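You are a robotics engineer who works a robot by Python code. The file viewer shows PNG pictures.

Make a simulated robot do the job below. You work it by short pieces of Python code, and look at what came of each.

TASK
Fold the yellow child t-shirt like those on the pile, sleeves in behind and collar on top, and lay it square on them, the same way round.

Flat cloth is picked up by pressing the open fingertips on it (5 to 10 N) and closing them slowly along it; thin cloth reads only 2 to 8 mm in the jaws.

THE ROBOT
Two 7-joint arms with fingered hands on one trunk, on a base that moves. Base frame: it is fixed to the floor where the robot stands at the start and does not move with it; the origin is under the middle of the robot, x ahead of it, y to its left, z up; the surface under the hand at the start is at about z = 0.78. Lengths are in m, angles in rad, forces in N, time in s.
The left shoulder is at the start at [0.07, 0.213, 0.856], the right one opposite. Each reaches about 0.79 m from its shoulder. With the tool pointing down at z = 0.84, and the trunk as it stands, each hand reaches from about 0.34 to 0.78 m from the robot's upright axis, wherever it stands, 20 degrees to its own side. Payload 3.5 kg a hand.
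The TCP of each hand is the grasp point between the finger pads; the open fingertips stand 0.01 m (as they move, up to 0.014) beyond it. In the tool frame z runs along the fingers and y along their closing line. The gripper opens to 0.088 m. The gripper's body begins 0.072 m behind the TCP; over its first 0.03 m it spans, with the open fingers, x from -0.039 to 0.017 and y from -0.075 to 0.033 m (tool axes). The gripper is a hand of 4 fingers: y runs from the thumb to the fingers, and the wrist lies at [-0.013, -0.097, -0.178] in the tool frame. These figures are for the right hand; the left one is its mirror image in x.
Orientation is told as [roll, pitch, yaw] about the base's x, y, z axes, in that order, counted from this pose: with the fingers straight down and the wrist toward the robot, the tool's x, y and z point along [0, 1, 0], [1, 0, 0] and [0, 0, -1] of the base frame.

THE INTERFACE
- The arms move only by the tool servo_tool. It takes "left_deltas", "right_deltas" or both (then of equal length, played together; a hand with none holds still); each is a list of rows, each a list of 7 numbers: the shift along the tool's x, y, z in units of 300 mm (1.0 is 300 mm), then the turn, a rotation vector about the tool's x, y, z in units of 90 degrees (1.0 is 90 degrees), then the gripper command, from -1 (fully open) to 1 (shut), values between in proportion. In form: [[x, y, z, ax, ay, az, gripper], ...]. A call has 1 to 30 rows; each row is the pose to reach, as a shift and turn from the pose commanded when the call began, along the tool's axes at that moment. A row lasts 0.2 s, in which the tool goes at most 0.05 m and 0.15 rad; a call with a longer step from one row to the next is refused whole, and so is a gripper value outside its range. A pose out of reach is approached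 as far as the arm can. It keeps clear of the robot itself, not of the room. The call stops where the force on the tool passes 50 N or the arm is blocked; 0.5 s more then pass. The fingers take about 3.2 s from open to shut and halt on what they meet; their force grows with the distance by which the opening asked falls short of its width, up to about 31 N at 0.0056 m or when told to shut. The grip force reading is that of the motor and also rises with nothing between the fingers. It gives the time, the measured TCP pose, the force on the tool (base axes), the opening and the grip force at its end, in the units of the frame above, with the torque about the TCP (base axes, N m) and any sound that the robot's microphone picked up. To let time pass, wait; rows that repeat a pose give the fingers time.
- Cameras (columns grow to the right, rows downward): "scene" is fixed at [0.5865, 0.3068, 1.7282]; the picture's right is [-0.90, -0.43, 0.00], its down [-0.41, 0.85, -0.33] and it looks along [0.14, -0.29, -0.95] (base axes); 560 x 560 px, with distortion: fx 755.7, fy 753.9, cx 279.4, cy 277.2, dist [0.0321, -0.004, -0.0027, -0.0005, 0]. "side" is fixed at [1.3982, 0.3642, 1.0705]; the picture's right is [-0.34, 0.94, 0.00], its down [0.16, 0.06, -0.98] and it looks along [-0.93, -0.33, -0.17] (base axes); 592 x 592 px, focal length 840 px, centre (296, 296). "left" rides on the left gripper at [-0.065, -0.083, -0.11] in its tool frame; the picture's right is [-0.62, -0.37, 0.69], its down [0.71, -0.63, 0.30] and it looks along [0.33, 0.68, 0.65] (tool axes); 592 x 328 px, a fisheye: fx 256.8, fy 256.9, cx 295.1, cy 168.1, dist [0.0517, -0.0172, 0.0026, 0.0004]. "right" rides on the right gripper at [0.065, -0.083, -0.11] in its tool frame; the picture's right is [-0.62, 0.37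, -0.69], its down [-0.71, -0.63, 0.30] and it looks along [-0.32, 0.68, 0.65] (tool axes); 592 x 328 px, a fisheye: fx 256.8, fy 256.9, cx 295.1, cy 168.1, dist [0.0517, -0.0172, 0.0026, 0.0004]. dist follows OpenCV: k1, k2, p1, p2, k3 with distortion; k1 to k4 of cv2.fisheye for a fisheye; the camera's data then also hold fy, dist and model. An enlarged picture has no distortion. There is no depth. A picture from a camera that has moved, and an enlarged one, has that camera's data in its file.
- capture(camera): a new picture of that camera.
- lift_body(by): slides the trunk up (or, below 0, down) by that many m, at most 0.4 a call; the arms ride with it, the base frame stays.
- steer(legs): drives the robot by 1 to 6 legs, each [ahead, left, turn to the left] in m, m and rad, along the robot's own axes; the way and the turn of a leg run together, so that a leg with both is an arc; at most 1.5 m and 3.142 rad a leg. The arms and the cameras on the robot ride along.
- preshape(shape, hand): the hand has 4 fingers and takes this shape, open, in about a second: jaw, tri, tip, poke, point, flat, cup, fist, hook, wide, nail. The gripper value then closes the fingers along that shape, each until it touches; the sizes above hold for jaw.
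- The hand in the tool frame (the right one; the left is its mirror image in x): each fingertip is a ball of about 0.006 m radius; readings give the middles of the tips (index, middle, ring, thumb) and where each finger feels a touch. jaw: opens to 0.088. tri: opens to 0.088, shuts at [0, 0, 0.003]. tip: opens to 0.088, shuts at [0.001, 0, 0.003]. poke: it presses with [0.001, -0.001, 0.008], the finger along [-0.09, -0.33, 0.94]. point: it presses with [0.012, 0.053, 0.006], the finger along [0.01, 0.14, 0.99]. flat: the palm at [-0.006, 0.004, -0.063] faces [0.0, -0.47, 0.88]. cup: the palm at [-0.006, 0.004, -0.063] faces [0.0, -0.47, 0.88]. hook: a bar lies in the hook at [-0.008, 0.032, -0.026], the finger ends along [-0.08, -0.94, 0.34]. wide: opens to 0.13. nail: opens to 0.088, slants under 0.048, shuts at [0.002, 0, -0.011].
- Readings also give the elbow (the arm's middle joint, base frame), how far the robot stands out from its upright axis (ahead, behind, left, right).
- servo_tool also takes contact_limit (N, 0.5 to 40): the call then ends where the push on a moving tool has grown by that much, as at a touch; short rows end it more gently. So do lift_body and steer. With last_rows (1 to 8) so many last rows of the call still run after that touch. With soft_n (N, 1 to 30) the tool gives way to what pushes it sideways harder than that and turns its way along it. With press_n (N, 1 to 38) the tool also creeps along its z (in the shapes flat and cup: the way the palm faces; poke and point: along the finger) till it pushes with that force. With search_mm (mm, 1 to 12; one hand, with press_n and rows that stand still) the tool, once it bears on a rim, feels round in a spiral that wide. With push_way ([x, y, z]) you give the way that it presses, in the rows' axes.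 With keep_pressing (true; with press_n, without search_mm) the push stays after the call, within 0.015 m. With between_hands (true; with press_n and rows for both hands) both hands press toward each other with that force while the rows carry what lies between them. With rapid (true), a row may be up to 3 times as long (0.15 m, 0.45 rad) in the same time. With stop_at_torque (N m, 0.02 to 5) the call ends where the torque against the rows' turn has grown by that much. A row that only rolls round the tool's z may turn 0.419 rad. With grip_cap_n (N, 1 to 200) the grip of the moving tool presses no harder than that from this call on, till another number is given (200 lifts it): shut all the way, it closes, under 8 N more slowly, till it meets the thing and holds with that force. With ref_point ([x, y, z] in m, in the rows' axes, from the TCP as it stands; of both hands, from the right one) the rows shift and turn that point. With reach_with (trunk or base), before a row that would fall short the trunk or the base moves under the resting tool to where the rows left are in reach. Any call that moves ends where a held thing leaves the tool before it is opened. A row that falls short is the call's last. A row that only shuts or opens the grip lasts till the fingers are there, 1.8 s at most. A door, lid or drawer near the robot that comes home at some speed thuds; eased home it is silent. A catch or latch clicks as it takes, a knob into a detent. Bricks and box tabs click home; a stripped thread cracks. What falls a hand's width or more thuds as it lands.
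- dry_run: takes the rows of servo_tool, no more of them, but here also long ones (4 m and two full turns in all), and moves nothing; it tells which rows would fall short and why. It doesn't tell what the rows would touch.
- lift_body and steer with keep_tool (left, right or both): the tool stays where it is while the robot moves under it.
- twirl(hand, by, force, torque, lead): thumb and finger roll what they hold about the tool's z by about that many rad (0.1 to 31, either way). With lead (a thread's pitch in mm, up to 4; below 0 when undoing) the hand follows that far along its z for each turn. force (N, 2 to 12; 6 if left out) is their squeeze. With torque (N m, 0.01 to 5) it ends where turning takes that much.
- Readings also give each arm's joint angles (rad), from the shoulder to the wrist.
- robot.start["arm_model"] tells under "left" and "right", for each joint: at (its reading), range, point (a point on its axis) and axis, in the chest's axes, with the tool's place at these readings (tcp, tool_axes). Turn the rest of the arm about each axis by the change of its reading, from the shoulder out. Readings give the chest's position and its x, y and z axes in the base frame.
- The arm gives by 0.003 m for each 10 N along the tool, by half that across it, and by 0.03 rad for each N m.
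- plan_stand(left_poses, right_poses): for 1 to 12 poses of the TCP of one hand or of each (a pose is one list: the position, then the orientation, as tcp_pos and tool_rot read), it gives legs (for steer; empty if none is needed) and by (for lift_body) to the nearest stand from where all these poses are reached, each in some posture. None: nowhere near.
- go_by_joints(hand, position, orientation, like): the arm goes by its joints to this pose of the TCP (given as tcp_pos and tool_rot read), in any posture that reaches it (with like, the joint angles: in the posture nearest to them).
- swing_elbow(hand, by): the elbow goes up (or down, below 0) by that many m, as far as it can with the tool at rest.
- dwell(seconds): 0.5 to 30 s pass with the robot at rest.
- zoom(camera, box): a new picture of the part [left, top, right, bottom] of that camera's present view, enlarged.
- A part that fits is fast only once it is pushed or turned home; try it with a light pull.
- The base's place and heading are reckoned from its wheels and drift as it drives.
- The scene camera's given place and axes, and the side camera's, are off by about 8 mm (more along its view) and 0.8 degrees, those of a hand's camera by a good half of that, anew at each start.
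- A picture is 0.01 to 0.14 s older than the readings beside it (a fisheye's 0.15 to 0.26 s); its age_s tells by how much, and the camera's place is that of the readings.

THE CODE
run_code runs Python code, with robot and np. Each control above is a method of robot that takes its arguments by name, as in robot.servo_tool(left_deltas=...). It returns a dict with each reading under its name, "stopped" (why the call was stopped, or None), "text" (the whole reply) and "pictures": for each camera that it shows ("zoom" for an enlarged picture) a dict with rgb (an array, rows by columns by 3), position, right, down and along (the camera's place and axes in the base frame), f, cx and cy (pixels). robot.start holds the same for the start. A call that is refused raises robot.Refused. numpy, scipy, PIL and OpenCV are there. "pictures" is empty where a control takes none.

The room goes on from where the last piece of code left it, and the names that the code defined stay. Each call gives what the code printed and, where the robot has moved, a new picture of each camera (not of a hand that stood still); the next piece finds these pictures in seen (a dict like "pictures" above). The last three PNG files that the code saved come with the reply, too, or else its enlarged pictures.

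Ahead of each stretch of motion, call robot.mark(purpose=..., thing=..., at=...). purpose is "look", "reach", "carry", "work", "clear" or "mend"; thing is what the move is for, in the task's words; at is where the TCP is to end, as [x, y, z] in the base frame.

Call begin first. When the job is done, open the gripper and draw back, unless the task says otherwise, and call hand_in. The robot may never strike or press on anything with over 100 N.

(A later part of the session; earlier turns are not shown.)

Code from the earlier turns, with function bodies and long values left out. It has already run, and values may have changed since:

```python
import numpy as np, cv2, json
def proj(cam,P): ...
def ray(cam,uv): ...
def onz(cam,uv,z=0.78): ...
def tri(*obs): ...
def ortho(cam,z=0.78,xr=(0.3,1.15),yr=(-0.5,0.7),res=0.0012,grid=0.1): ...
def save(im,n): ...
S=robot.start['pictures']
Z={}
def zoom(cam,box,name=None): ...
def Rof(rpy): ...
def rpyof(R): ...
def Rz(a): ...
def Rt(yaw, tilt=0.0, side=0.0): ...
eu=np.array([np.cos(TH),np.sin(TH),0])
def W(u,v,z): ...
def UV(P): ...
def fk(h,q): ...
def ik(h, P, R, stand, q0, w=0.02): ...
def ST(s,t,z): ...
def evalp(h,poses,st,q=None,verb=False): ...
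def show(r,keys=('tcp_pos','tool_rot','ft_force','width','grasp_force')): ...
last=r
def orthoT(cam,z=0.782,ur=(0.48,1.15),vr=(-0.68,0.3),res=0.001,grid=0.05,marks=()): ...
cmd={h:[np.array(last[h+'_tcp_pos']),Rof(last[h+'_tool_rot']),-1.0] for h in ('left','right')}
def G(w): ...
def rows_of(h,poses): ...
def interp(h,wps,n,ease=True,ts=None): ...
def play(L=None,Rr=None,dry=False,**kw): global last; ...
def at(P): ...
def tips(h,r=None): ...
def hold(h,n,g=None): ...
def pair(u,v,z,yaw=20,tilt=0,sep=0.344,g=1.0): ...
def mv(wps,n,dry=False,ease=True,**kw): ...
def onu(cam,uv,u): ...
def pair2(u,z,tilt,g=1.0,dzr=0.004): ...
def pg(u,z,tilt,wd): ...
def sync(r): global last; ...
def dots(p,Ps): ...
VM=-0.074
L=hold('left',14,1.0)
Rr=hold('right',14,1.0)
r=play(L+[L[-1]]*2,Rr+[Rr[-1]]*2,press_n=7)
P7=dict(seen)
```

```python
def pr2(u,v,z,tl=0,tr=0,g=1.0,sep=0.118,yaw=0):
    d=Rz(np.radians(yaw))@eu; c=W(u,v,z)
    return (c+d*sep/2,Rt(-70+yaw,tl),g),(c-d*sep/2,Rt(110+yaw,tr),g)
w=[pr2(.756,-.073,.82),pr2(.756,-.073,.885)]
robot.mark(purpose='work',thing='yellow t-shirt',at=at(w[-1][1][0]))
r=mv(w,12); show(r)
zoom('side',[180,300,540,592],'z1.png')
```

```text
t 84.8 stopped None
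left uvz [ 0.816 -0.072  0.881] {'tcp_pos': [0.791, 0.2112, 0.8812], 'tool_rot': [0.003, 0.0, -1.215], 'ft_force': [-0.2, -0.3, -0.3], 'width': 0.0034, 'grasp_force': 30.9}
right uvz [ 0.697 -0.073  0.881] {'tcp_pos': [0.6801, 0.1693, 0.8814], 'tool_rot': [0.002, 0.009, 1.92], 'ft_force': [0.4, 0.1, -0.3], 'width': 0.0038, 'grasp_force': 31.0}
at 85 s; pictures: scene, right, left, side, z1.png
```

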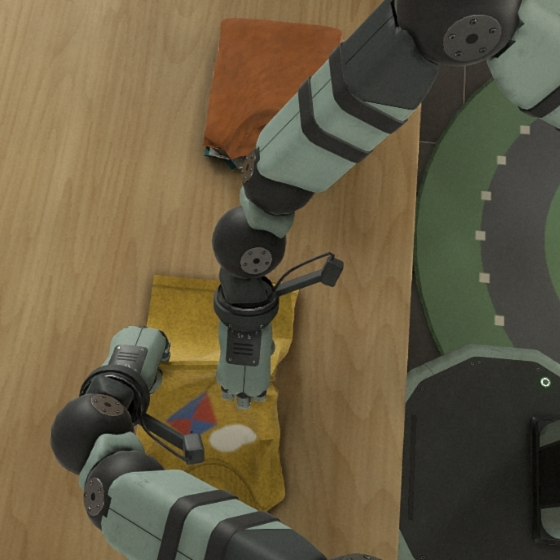

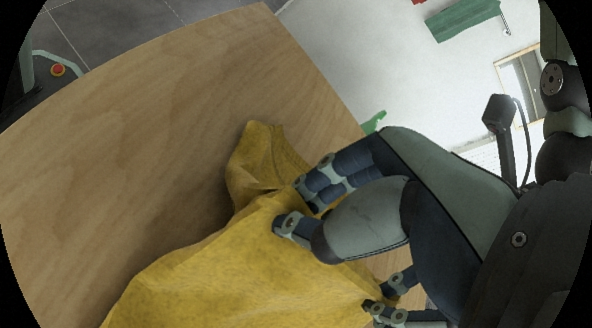

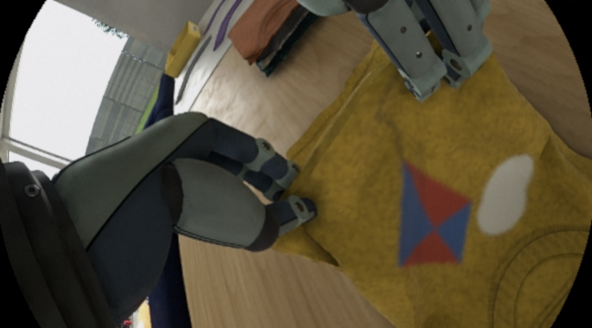

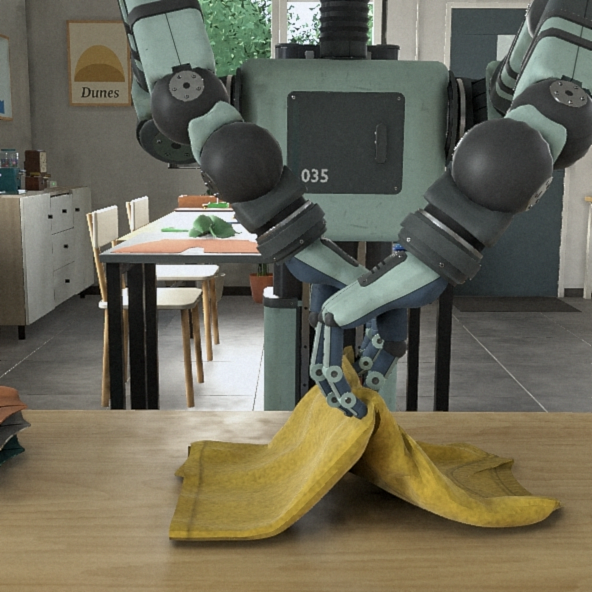

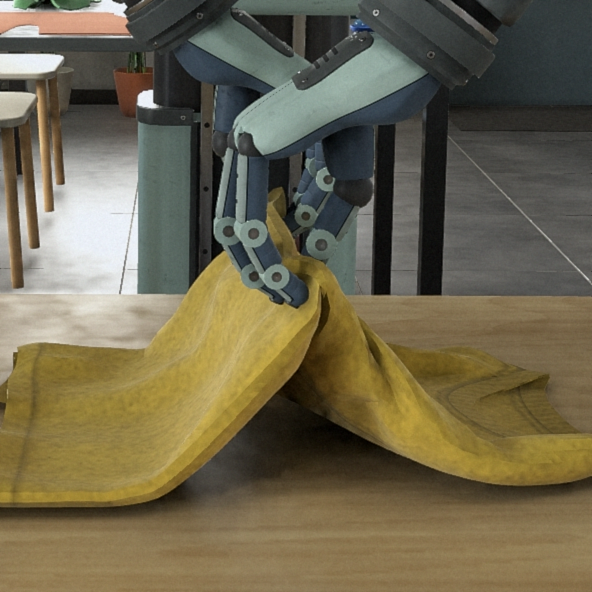

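```python
w=[pr2(.752,-.073,.98),pr2(.725,-.085,1.075)]
t=mv(w,20,dry=True)
if 'every row is in reach' in t:
    robot.mark(purpose='carry',thing='yellow t-shirt',at=at(w[-1][1][0]))
    r=mv(w,20); show(r)
    zoom('side',[200,110,520,430],'z1.png')
```

```text
every row is in reach
left fingertips at the last pose, as now bent (base frame): [[0.763, 0.176, 1.067], [0.776, 0.182, 1.068], [0.788, 0.193, 1.07], [0.763, 0.19, 1.071]]
right fingertips at the last pose, as now bent (base frame): [[0.648, 0.154, 1.069], [0.661, 0.158, 1.07], [0.675, 0.159, 1.071], [0.657, 0.14, 1.071]]
t 89.5 stopped None
left uvz [ 0.783 -0.086  1.071] {'tcp_pos': [0.7655, 0.1876, 1.0712], 'tool_rot': [0.002, 0.005, -1.217], 'ft_force': [-0.3, -0.1, -0.5], 'width': 0.0034, 'grasp_force': 31.2}
right uvz [ 0.667 -0.085  1.072] {'tcp_pos': [0.6557, 0.1487, 1.0719], 'tool_rot': [0.002, 0.005, 1.922], 'ft_force': [0.1, 0.0, -0.1], 'width': 0.0017, 'grasp_force': 31.3}
at 90 s; pictures: scene, right, left, side, z1.png
```

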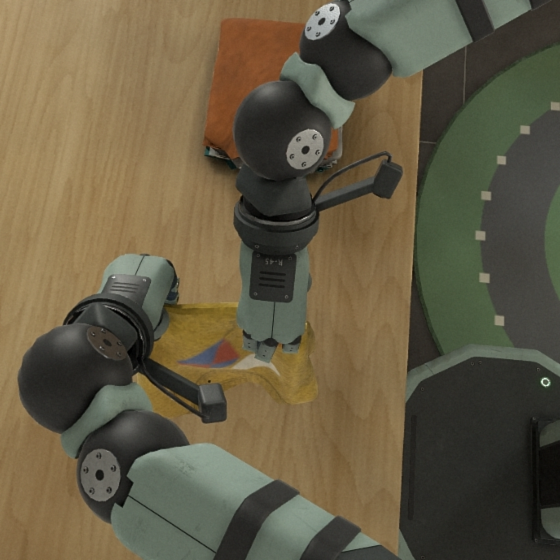

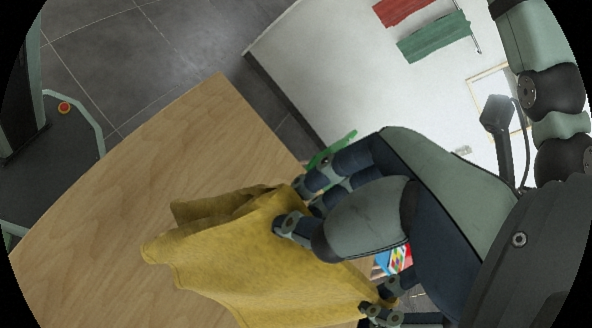

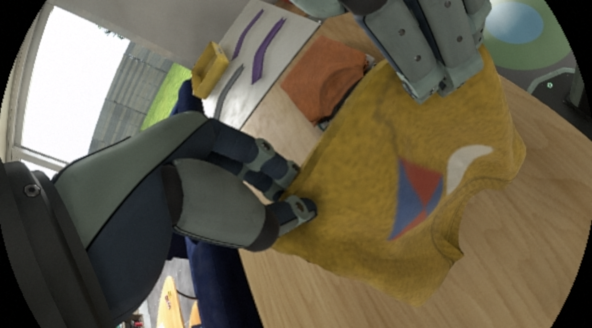

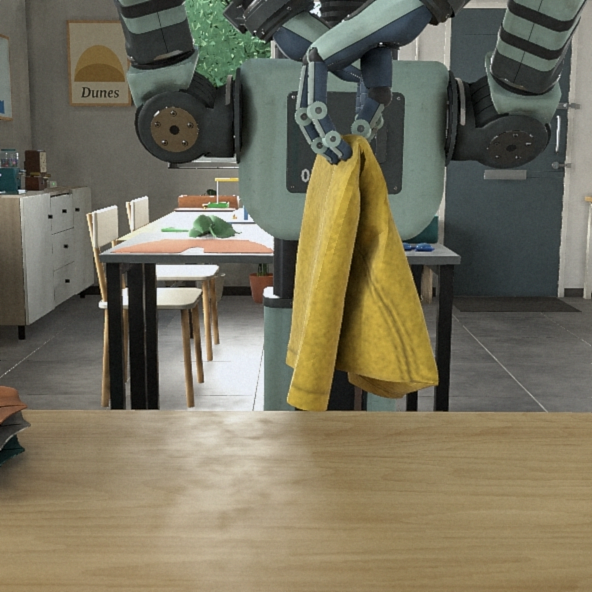

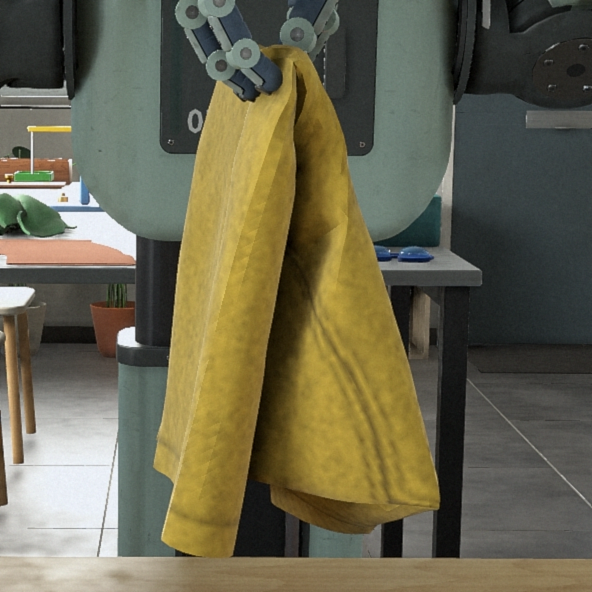

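```python
P8=dict(seen)
a=zoom('scene',[120,250,340,470],'z1.png'); b=zoom('left',[330,60,560,328],'z2.png'); c=zoom('right',[120,140,330,328],'z3.png')
sd=P8['side']
for n,uv,u in (('hemfar',(308,410),.82),('hemnear',(288,364),.63),('shfar',(438,385),.81),('low',(385,399),.7),('idx',(340,158),.79)): print(n,onu(sd,uv,u)+[0,.009,.007])
```

```text
hemfar [ 0.82  -0.114  0.879]
hemnear [ 0.63  -0.13   0.866]
shfar [ 0.81  -0.014  0.896]
low [ 0.7   -0.042  0.851]
idx [ 0.79  -0.09   1.069]
at 90 s; pictures: z1.png, z2.png, z3.png
```

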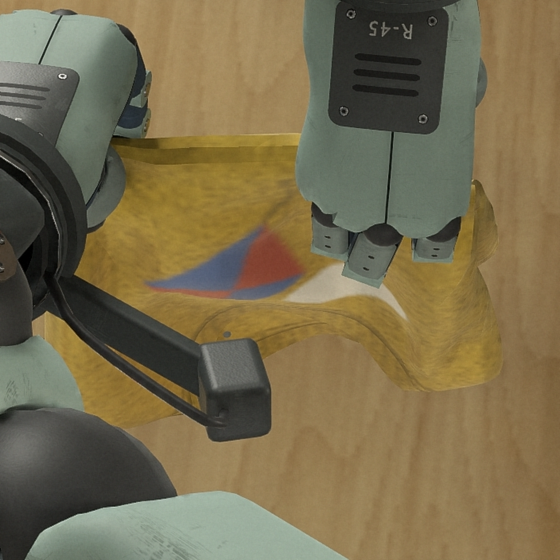

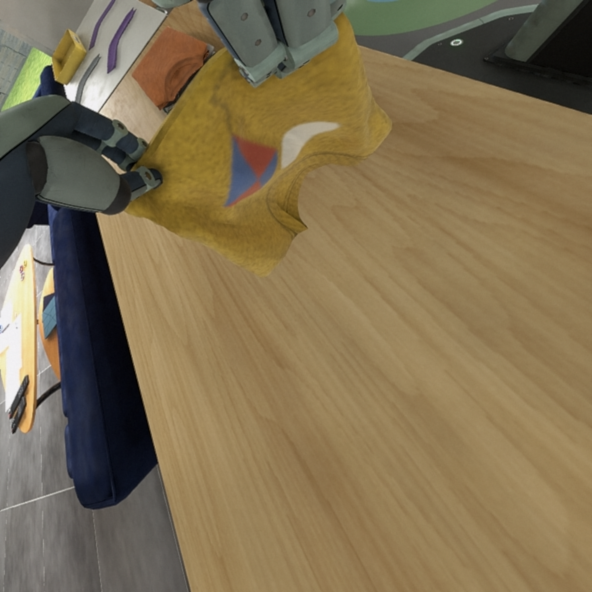

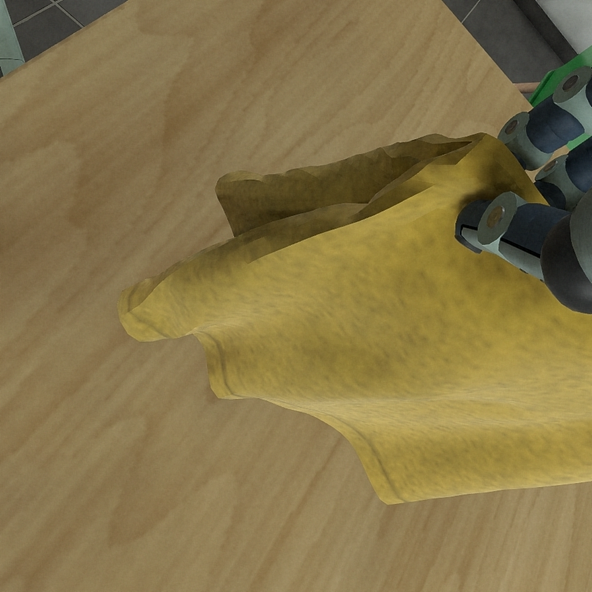

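```python
print('coll far',UV(onz(b,(264,276),.895)),'coll near',UV(onz(b,(392,122),.885)),UV(onz(b,(372,155),.885)),'tipfar',UV(onz(b,(306,229),.855)))
print('scene near',UV(onz(a,(500,378),.885)),UV(onz(a,(415,390),.87)),'scene far',UV(onz(a,(48,370),.895)),UV(onz(a,(100,428),.895)))
P,e=tri((b,(392,122)),(a,(500,378)),(c,(218,180))); print('near shoulder',UV(P),e)
P,e=tri((b,(264,276)),(sd,(438,385))); print('far shoulder',UV(P),e)
print('hem',[UV(onz(c,p,.875)) for p in ((120,310),(140,341),(213,394),(385,503))])
```

```text
coll far [ 0.814 -0.019  0.895] coll near [ 0.618 -0.067  0.885] [ 0.653 -0.054  0.885] tipfar [ 0.751 -0.037  0.855]
scene near [ 0.629 -0.063  0.885] [ 0.666 -0.057  0.87 ] scene far [ 0.826 -0.045  0.895] [ 0.799 -0.023  0.895]
near shoulder [ 0.627 -0.062  0.903] [np.float64(0.002697437532052255), np.float64(0.00317492812239216), np.float64(0.0014905168272628451)]
far shoulder [ 0.815 -0.021  0.891] [np.float64(0.002307047166458116), np.float64(0.0023070471664581077)]
hem [array([ 0.64 , -0.123,  0.875]), array([ 0.655, -0.128,  0.875]), array([ 0.697, -0.129,  0.875]), array([ 0.812, -0.126,  0.875])]
at 90 s; pictures: none, as the robot has not moved
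```

```python
save(orthoT(S['right'],z=0.0,ur=(-.2,1.0),vr=(-1.4,0.4),res=.002,grid=.1),'o1.png')
save(orthoT(S['scene'],z=0.0,ur=(-.2,1.0),vr=(-1.4,0.4),res=.002,grid=.1),'o2.png')
save(orthoT(S['right'],z=0.78,ur=(0,1.2),vr=(-1.4,0.4),res=.002,grid=.1),'o3.png')
```

```text
at 90 s; pictures: o1.png, o2.png, o3.png
```

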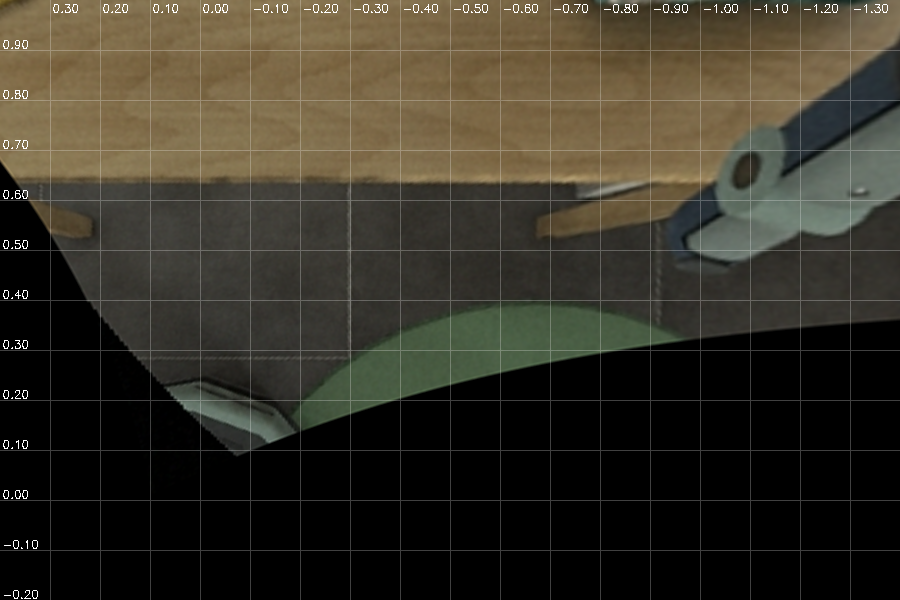

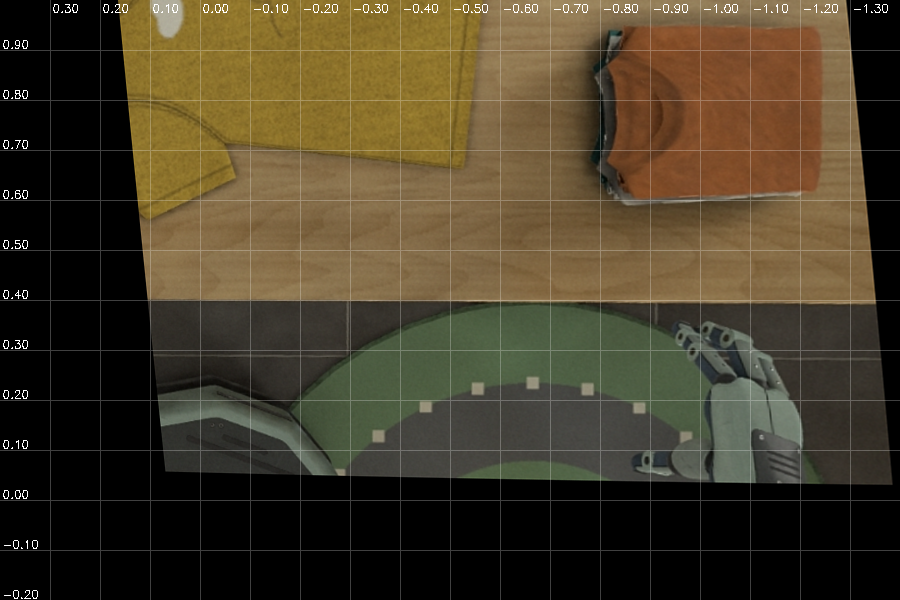

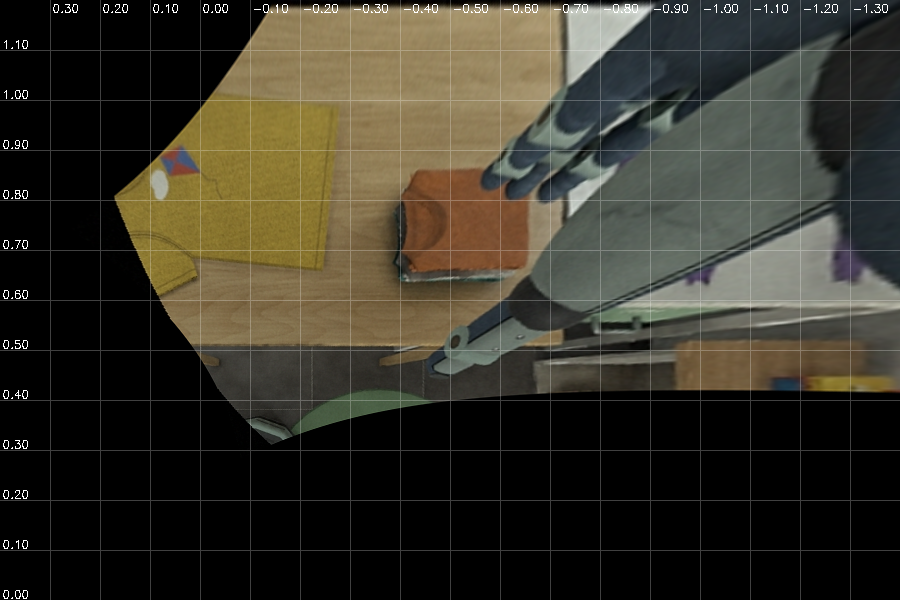

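```python
robot.mark(purpose='carry',thing='yellow t-shirt',at=at(W(.667,-.32,1.072)))
r=robot.steer(legs=[[0,-0.235,0]]); sync(r); show(r)
if not r['stopped']:
    r=robot.steer(legs=[[0,-0.19,0]],keep_tool='both'); sync(r); print(r['text'])
```

```text
t 92.5 stopped None
left uvz [ 0.782 -0.325  1.072] {'tcp_pos': [0.8462, -0.0373, 1.0723], 'tool_rot': [0.002, 0.003, -1.22], 'ft_force': [-0.1, -0.2, -0.2], 'width': 0.0034, 'grasp_force': 31.2}
right uvz [ 0.666 -0.324  1.072] {'tcp_pos': [0.7366, -0.0764, 1.0724], 'tool_rot': [0.0, 0.005, 1.918], 'ft_force': [0.3, 0.2, -0.4], 'width': 0.0017, 'grasp_force': 31.1}
t: 97.4
left_tcp_pos: [0.8455, -0.0372, 1.0714]
left_tool_rot: [0.0, 0.005, -1.215]
left_ft_force: [-0.2, 0.0, -0.3]
left_wrist_torque: [-0.01, 0.0, -0.01]
left_width: 0.0034
left_grasp_force: 30.6
left_shape: jaw
left_fingertips: [[-0.0063, 0.0097, 0.0043], [0.0079, 0.0095, 0.0022], [0.0228, 0.0036, 0.0009], [-0.001, -0.002, 0.0007]]
left_joint angles: [2.463, 0.374, 0.251, 1.314, -0.476, -1.155, -1.164]
left_elbow: [0.5348, -0.0017, 1.3131]
right_tcp_pos: [0.7353, -0.077, 1.0711]
right_tool_rot: [0.005, 0.005, 1.923]
right_ft_force: [0.2, -0.1, -0.4]
right_wrist_torque: [0.04, 0.0, 0.01]
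right_width: 0.0017
right_grasp_force: 31.0
right_shape: jaw
right_fingertips: [[0.0046, 0.0083, 0.0043], [-0.0113, 0.0056, 0.0015], [-0.0229, 0.002, -0.0003], [0.0005, -0.0084, 0.0015]]
right_joint angles: [2.564, -0.18, 0.698, 1.463, -0.346, -0.679, -0.66]
right_elbow: [0.674, -0.4369, 1.3431]
trunk travel left (down, up): [-0.678, 0.162]
robot x, y, heading: [0.3936, -0.3868, 0.354]
stands out: [0.6, 0.26, 0.39, 0.26]
chest position: [0.4025, -0.3754, 1.1176]
chest axes: [[0.9377, 0.3472, -0.0108], [-0.3473, 0.9377, -0.0086], [0.0071, 0.0118, 0.9999]]
at 98 s; pictures: scene, right, left, side
```

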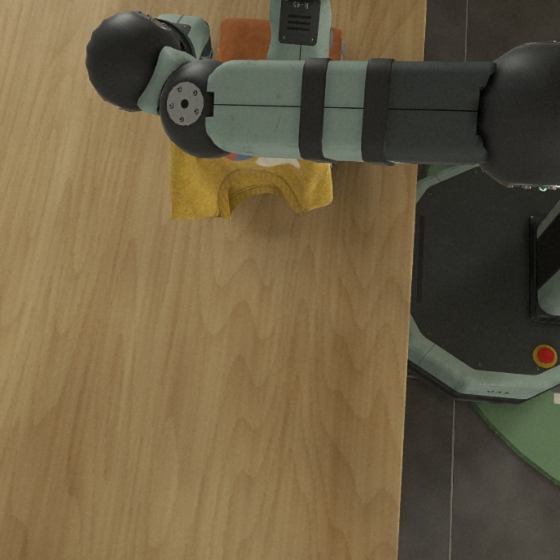

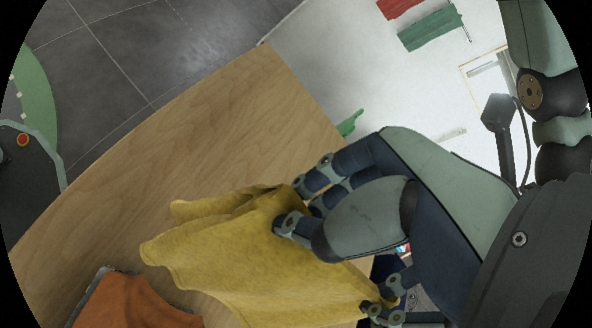

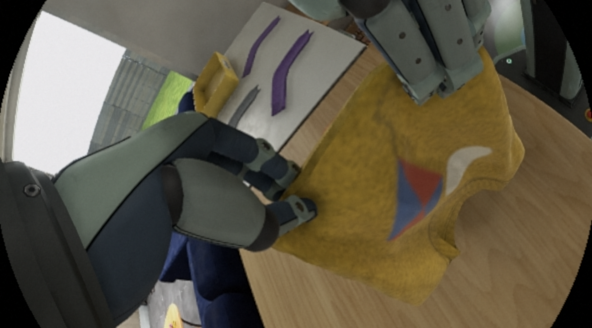

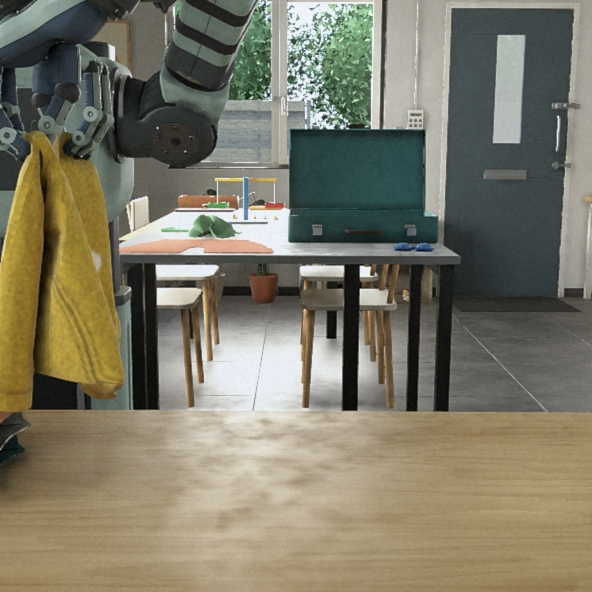

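```python
P9=dict(seen)
save(orthoT(P9['right'],z=.835,ur=(.5,.9),vr=(-.62,-.2),res=.0006),'o1.png')
save(orthoT(S['scene'],z=.835,ur=(.5,.9),vr=(-.62,-.2),res=.0006),'o2.png')
print('table corner now',UV(onz(P9['right'],(262,44))),'before',UV(onz(P8['right'],(220,72))))
print('edge now',UV(onz(P9['right'],(30,222))),UV(onz(P9['right'],(150,108))),'before',UV(onz(P8['right'],(100,160))))
zd_=zoom('side',[0,80,130,210]); save(dots(zd_,list(tips('right'))+list(tips('left'))),'o3.png')
```

```text
table corner now [0.505 0.24  0.78 ] before [0.516 0.271 0.78 ]
edge now [ 0.505 -0.43   0.78 ] [ 0.495 -0.165  0.78 ] before [ 0.514 -0.052  0.78 ]
at 98 s; pictures: o1.png, o2.png, o3.png
```

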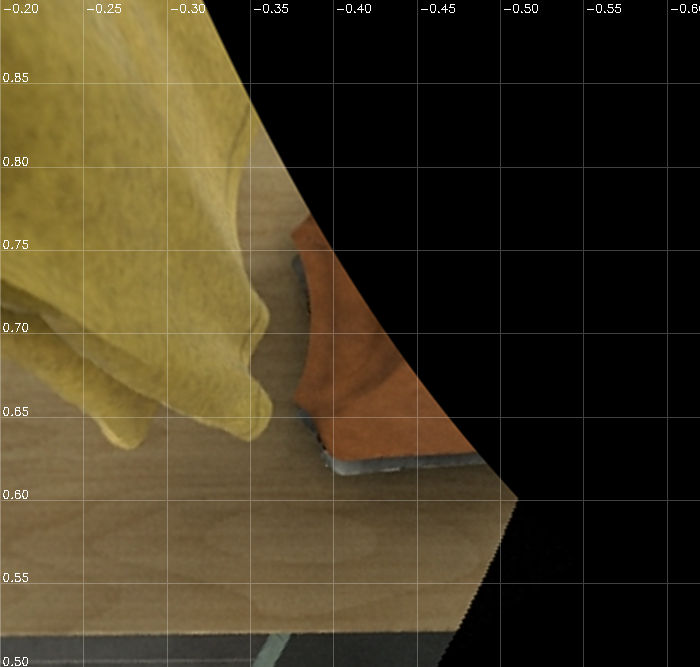

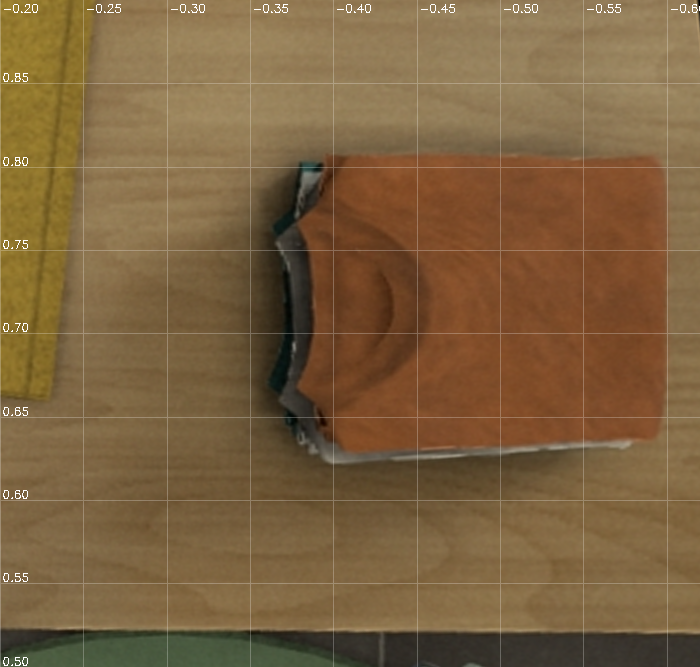

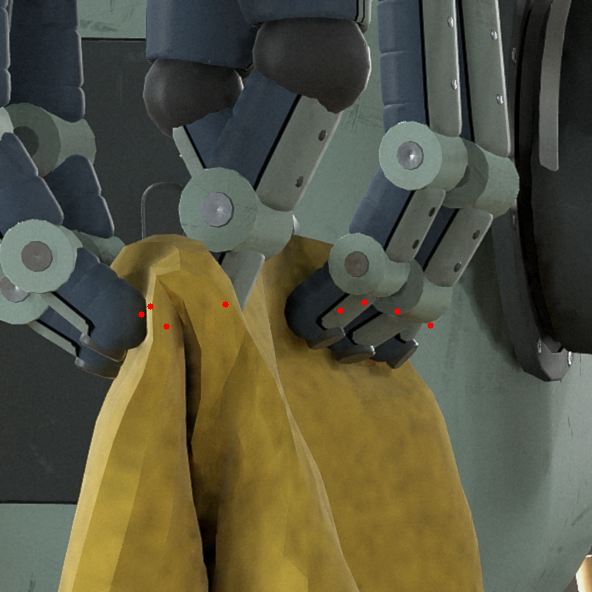

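```python
UC=0.711
w=[pr2(.714,-.334,1.028),pr2(UC,-.36,1.012),pr2(UC,-.41,.988)]
t=mv(w,14,dry=True)
if 'every row is in reach' in t:
    robot.mark(purpose='carry',thing='yellow t-shirt',at=at(w[-1][1][0]))
    r=mv(w,14); show(r)
    zoom('side',[0,300,180,480],'z1.png'); zoom('scene',[160,20,380,240],'z2.png'); zoom('right',[90,140,330,328],'z3.png')
```

```text
every row is in reach
left fingertips at the last pose, as now bent (base frame): [[0.861, -0.133, 0.983], [0.874, -0.128, 0.984], [0.886, -0.117, 0.986], [0.861, -0.12, 0.987]]
right fingertips at the last pose, as now bent (base frame): [[0.745, -0.157, 0.983], [0.761, -0.153, 0.985], [0.773, -0.153, 0.987], [0.754, -0.171, 0.985]]
t 101.6 stopped None
left uvz [ 0.77  -0.409  0.987] {'tcp_pos': [0.8637, -0.1212, 0.9871], 'tool_rot': [-0.002, 0.003, -1.221], 'ft_force': [-0.3, -0.3, -0.1], 'width': 0.0034, 'grasp_force': 30.8}
right uvz [ 0.652 -0.41   0.987] {'tcp_pos': [0.7529, -0.1623, 0.9873], 'tool_rot': [0.0, -0.006, 1.923], 'ft_force': [0.5, 0.2, -0.1], 'width': 0.0017, 'grasp_force': 31.1}
at 102 s; pictures: scene, right, left, side, z1.png, z2.png, z3.png
```

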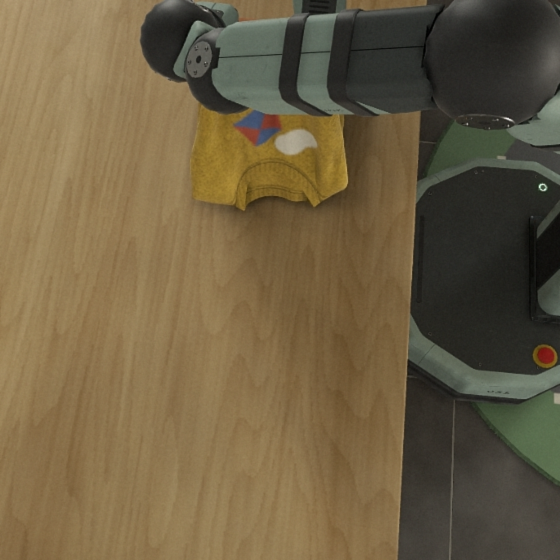

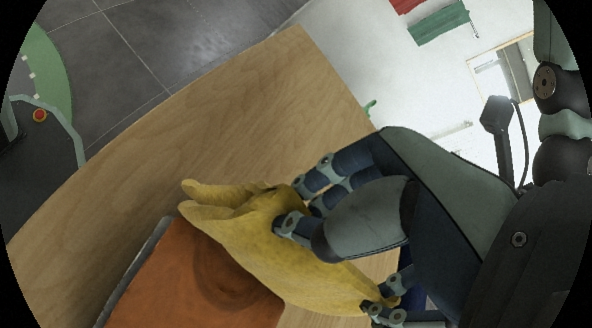

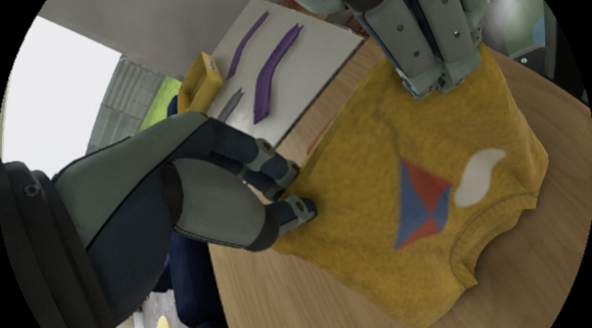

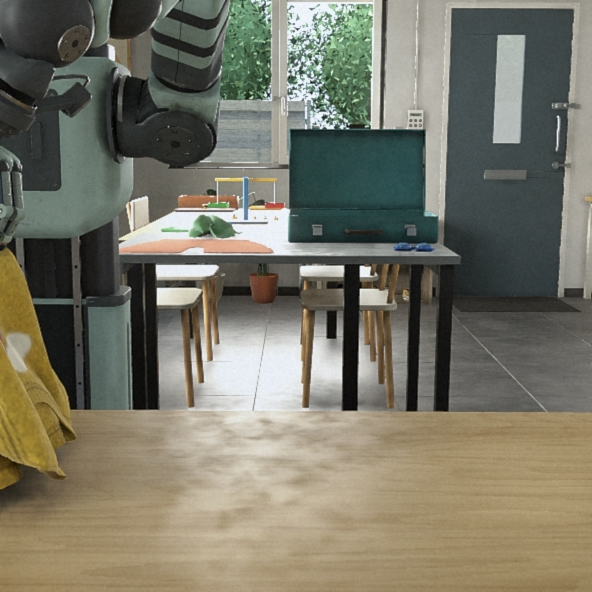

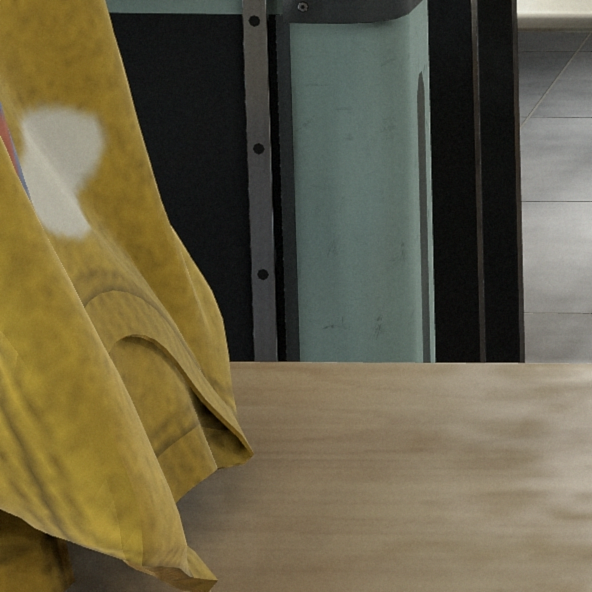

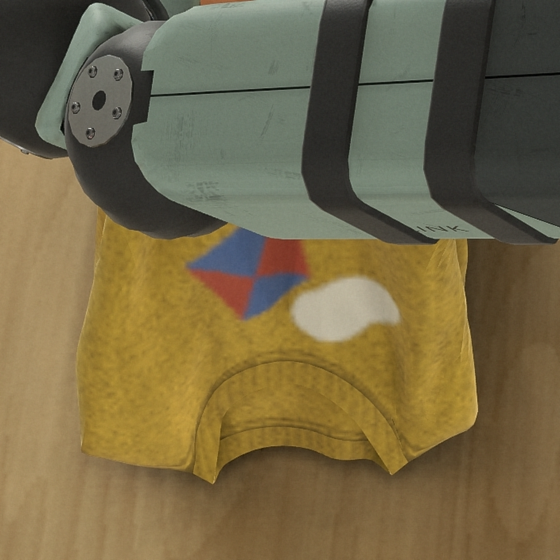

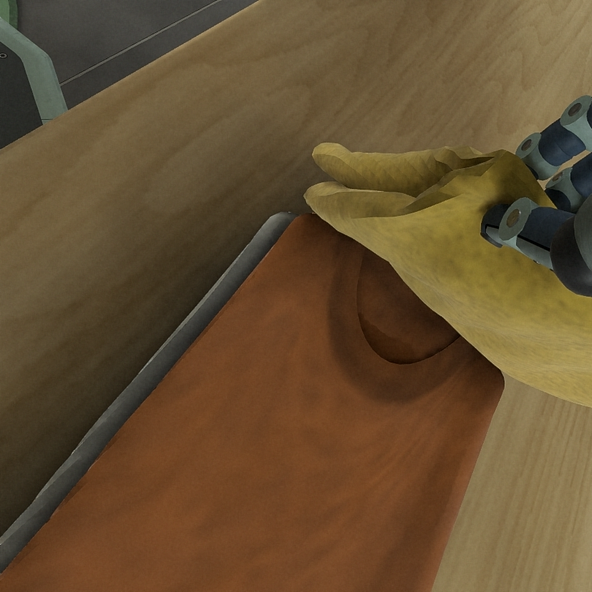

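```python
P10=dict(seen)
z2=Z['z2.png']; z1=Z['z1.png']
for n,uv,z in (('far',(80,450),.81),('far2',(77,370),.84),('near',(478,420),.81),('tipfar',(213,484),.785),('tipnear',(393,476),.79),('apex',(310,388),.84)): print(n,UV(onz(z2,uv,z)))
save(orthoT(P10['right'],z=.835,ur=(.5,.9),vr=(-.62,-.2),res=.0006),'o1.png')
```

```text
far [ 0.815 -0.329  0.81 ]
far2 [ 0.818 -0.36   0.84 ]
near [ 0.609 -0.367  0.81 ]
tipfar [ 0.746 -0.327  0.785]
tipnear [ 0.651 -0.339  0.79 ]
apex [ 0.698 -0.361  0.84 ]
at 102 s; pictures: o1.png
```

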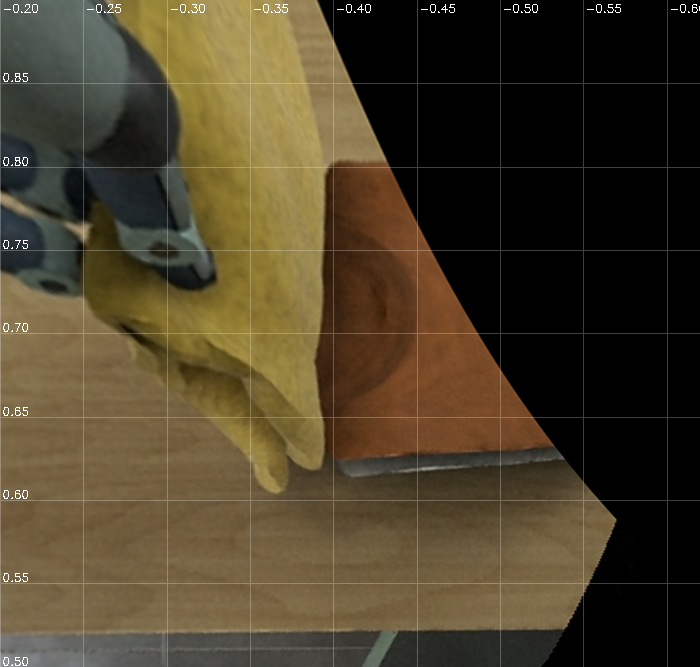

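```python
UC=0.717
w=[pr2(UC+.002,-.475,.965,-4,8),pr2(UC,-.535,.91,-8,18)]
t=mv(w,14,dry=True)
if 'every row is in reach' in t:
    robot.mark(purpose='carry',thing='yellow t-shirt',at=at(w[-1][1][0]))
    r=mv(w,14); show(r)
    zoom('side',[0,330,150,480],'z1.png'); zoom('scene',[170,0,380,210],'z2.png'); zoom('right',[60,60,340,328],'z3.png')
```

```text
every row is in reach
left fingertips at the last pose, as now bent (base frame): [[0.91, -0.248, 0.904], [0.922, -0.242, 0.905], [0.935, -0.232, 0.908], [0.91, -0.235, 0.909]]
right fingertips at the last pose, as now bent (base frame): [[0.793, -0.271, 0.908], [0.81, -0.268, 0.909], [0.822, -0.268, 0.91], [0.802, -0.285, 0.905]]
t 105.4 stopped None
left uvz [ 0.776 -0.535  0.909] {'tcp_pos': [0.9122, -0.2371, 0.9091], 'tool_rot': [0.0, 0.14, -1.224], 'ft_force': [-0.7, -0.4, -0.5], 'width': 0.0031, 'grasp_force': 30.7}
right uvz [ 0.658 -0.535  0.909] {'tcp_pos': [0.8009, -0.2777, 0.9092], 'tool_rot': [-0.002, -0.316, 1.916], 'ft_force': [0.6, 0.4, 0.1], 'width': 0.0005, 'grasp_force': 30.6}
at 107 s; pictures: scene, right, left, side, z1.png, z2.png, z3.png
```

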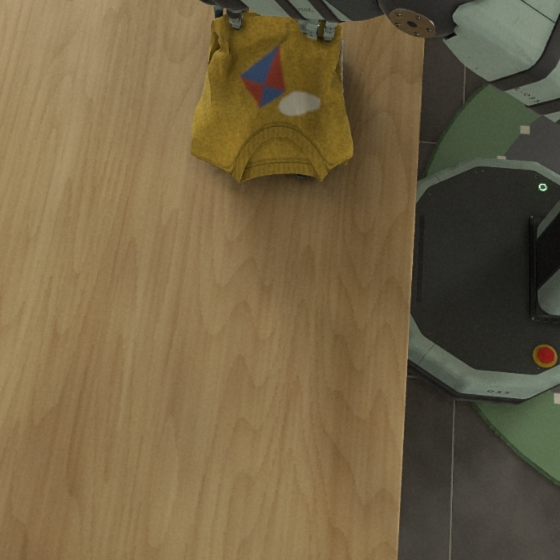

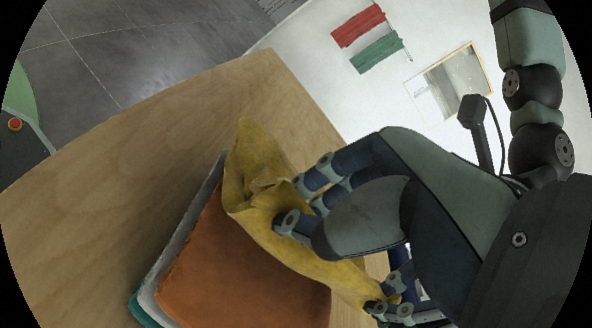

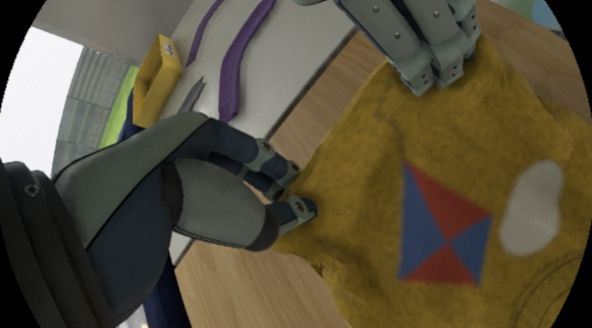

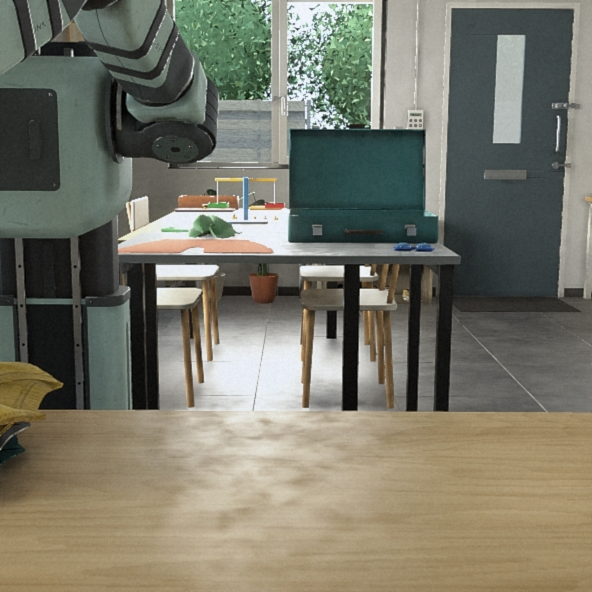

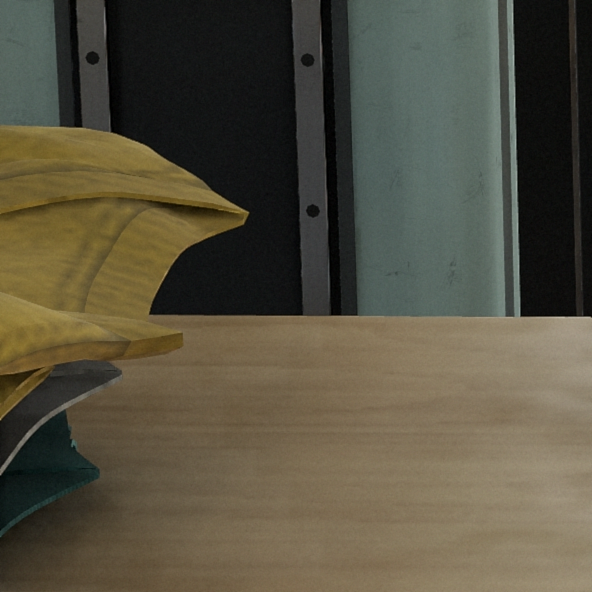

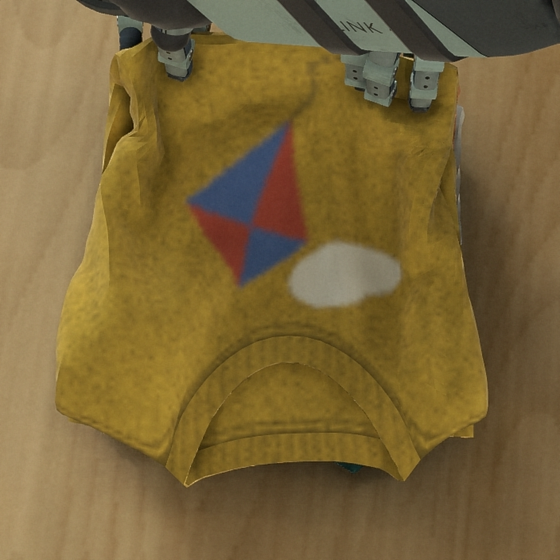

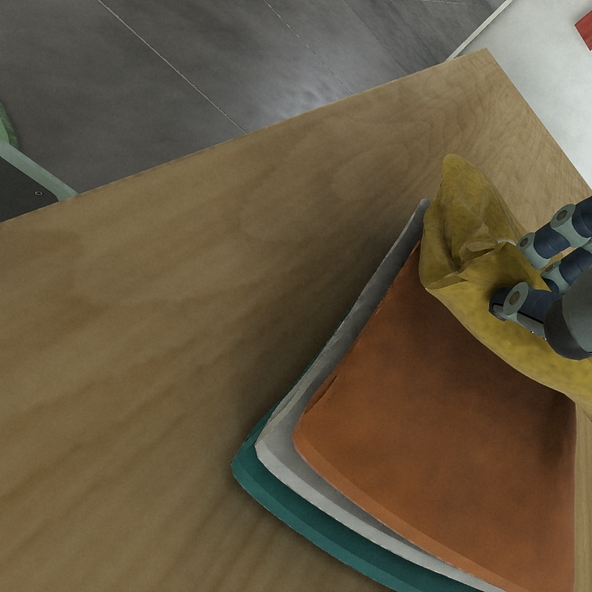

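```python
pile=[W(.629,-.403,0),W(.667,-.378,0),W(.766,-.379,0),W(.806,-.396,0),W(.806,-.595,0),W(.637,-.592,0)]
P11=dict(seen)
z2=Z['z2.png']
save(orthoT(z2,z=.852,ur=(.55,.9),vr=(-.68,-.28),res=.0005,marks=pile),'o1.png')
save(orthoT(P11['right'],z=.84,ur=(.55,.9),vr=(-.68,-.28),res=.0005,marks=pile+[last['left_tcp_pos'],last['right_tcp_pos']]),'o2.png')
for n,o in (('tipnear',((z2,(407,481)),(Z['z1.png'],(249,215)))),('tipfar',((z2,(188,486)),(Z['z1.png'],(183,340))))):
    P,e=tri(*o); print(n,UV(P),e)
print(last['right_fingertips'])
```

```text
tipnear [ 0.644 -0.357  0.841] [np.float64(0.002346258425526446), np.float64(0.002346258425526468)]
tipfar [ 0.75  -0.343  0.844] [np.float64(0.002504257113247076), np.float64(0.0025042571132469636)]
[[0.0057, 0.0091, 0.004], [-0.0116, 0.0062, 0.0035], [-0.0229, 0.002, -0.0003], [0.0017, -0.0076, 0.0017]]
at 107 s; pictures: o1.png, o2.png
```

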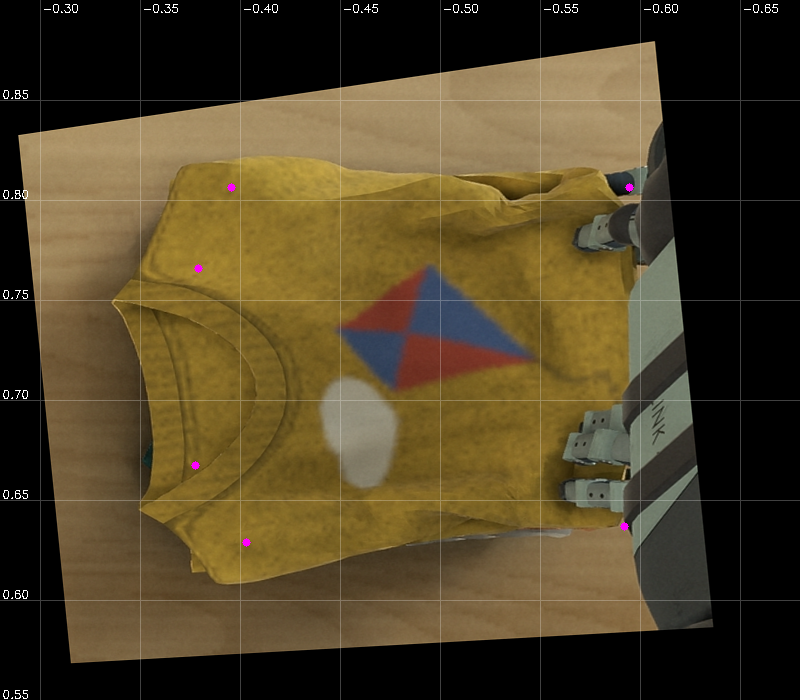

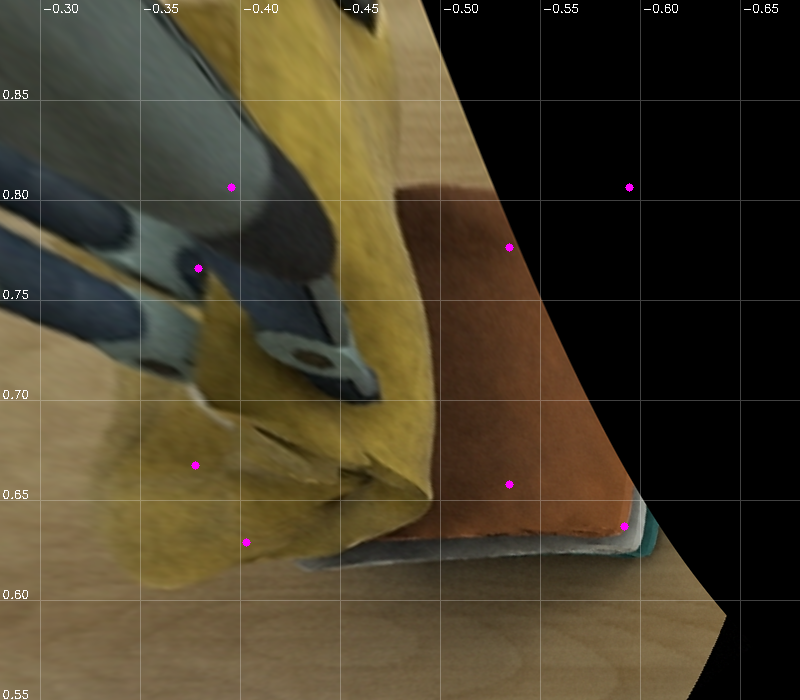

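```python
w=[pr2(.715,-.56,.887,-11,24,yaw=-1.5),pr2(.714,-.577,.868,-13,28,yaw=-2.5)]
t=mv(w,9,dry=True)
if 'every row is in reach' in t:
    robot.mark(purpose='carry',thing='yellow t-shirt',at=at(w[-1][1][0]))
    r=mv(w,9,contact_limit=4); show(r)
    z2=zoom('scene',[170,0,380,210],'z2.png'); zoom('right',[100,90,340,328],'z3.png')
    save(orthoT(z2,z=.852,ur=(.55,.9),vr=(-.68,-.28),res=.0005,marks=pile),'o1.png')
```

```text
every row is in reach
left fingertips at the last pose, as now bent (base frame): [[0.921, -0.29, 0.861], [0.934, -0.285, 0.862], [0.947, -0.276, 0.865], [0.923, -0.278, 0.868]]
right fingertips at the last pose, as now bent (base frame): [[0.803, -0.308, 0.868], [0.821, -0.306, 0.867], [0.833, -0.307, 0.868], [0.812, -0.321, 0.862]]
t 110.4 stopped None
left uvz [ 0.772 -0.579  0.867] {'tcp_pos': [0.9238, -0.2799, 0.8673], 'tool_rot': [0.002, 0.227, -1.262], 'ft_force': [-1.0, -0.3, -0.2], 'width': 0.0031, 'grasp_force': 30.8}
right uvz [ 0.655 -0.575  0.868] {'tcp_pos': [0.812, -0.3164, 0.8679], 'tool_rot': [-0.002, -0.492, 1.876], 'ft_force': [1.4, 1.1, 1.0], 'width': 0.001, 'grasp_force': 31.7}
at 111 s; pictures: scene, right, left, side, z2.png, z3.png, o1.png
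```

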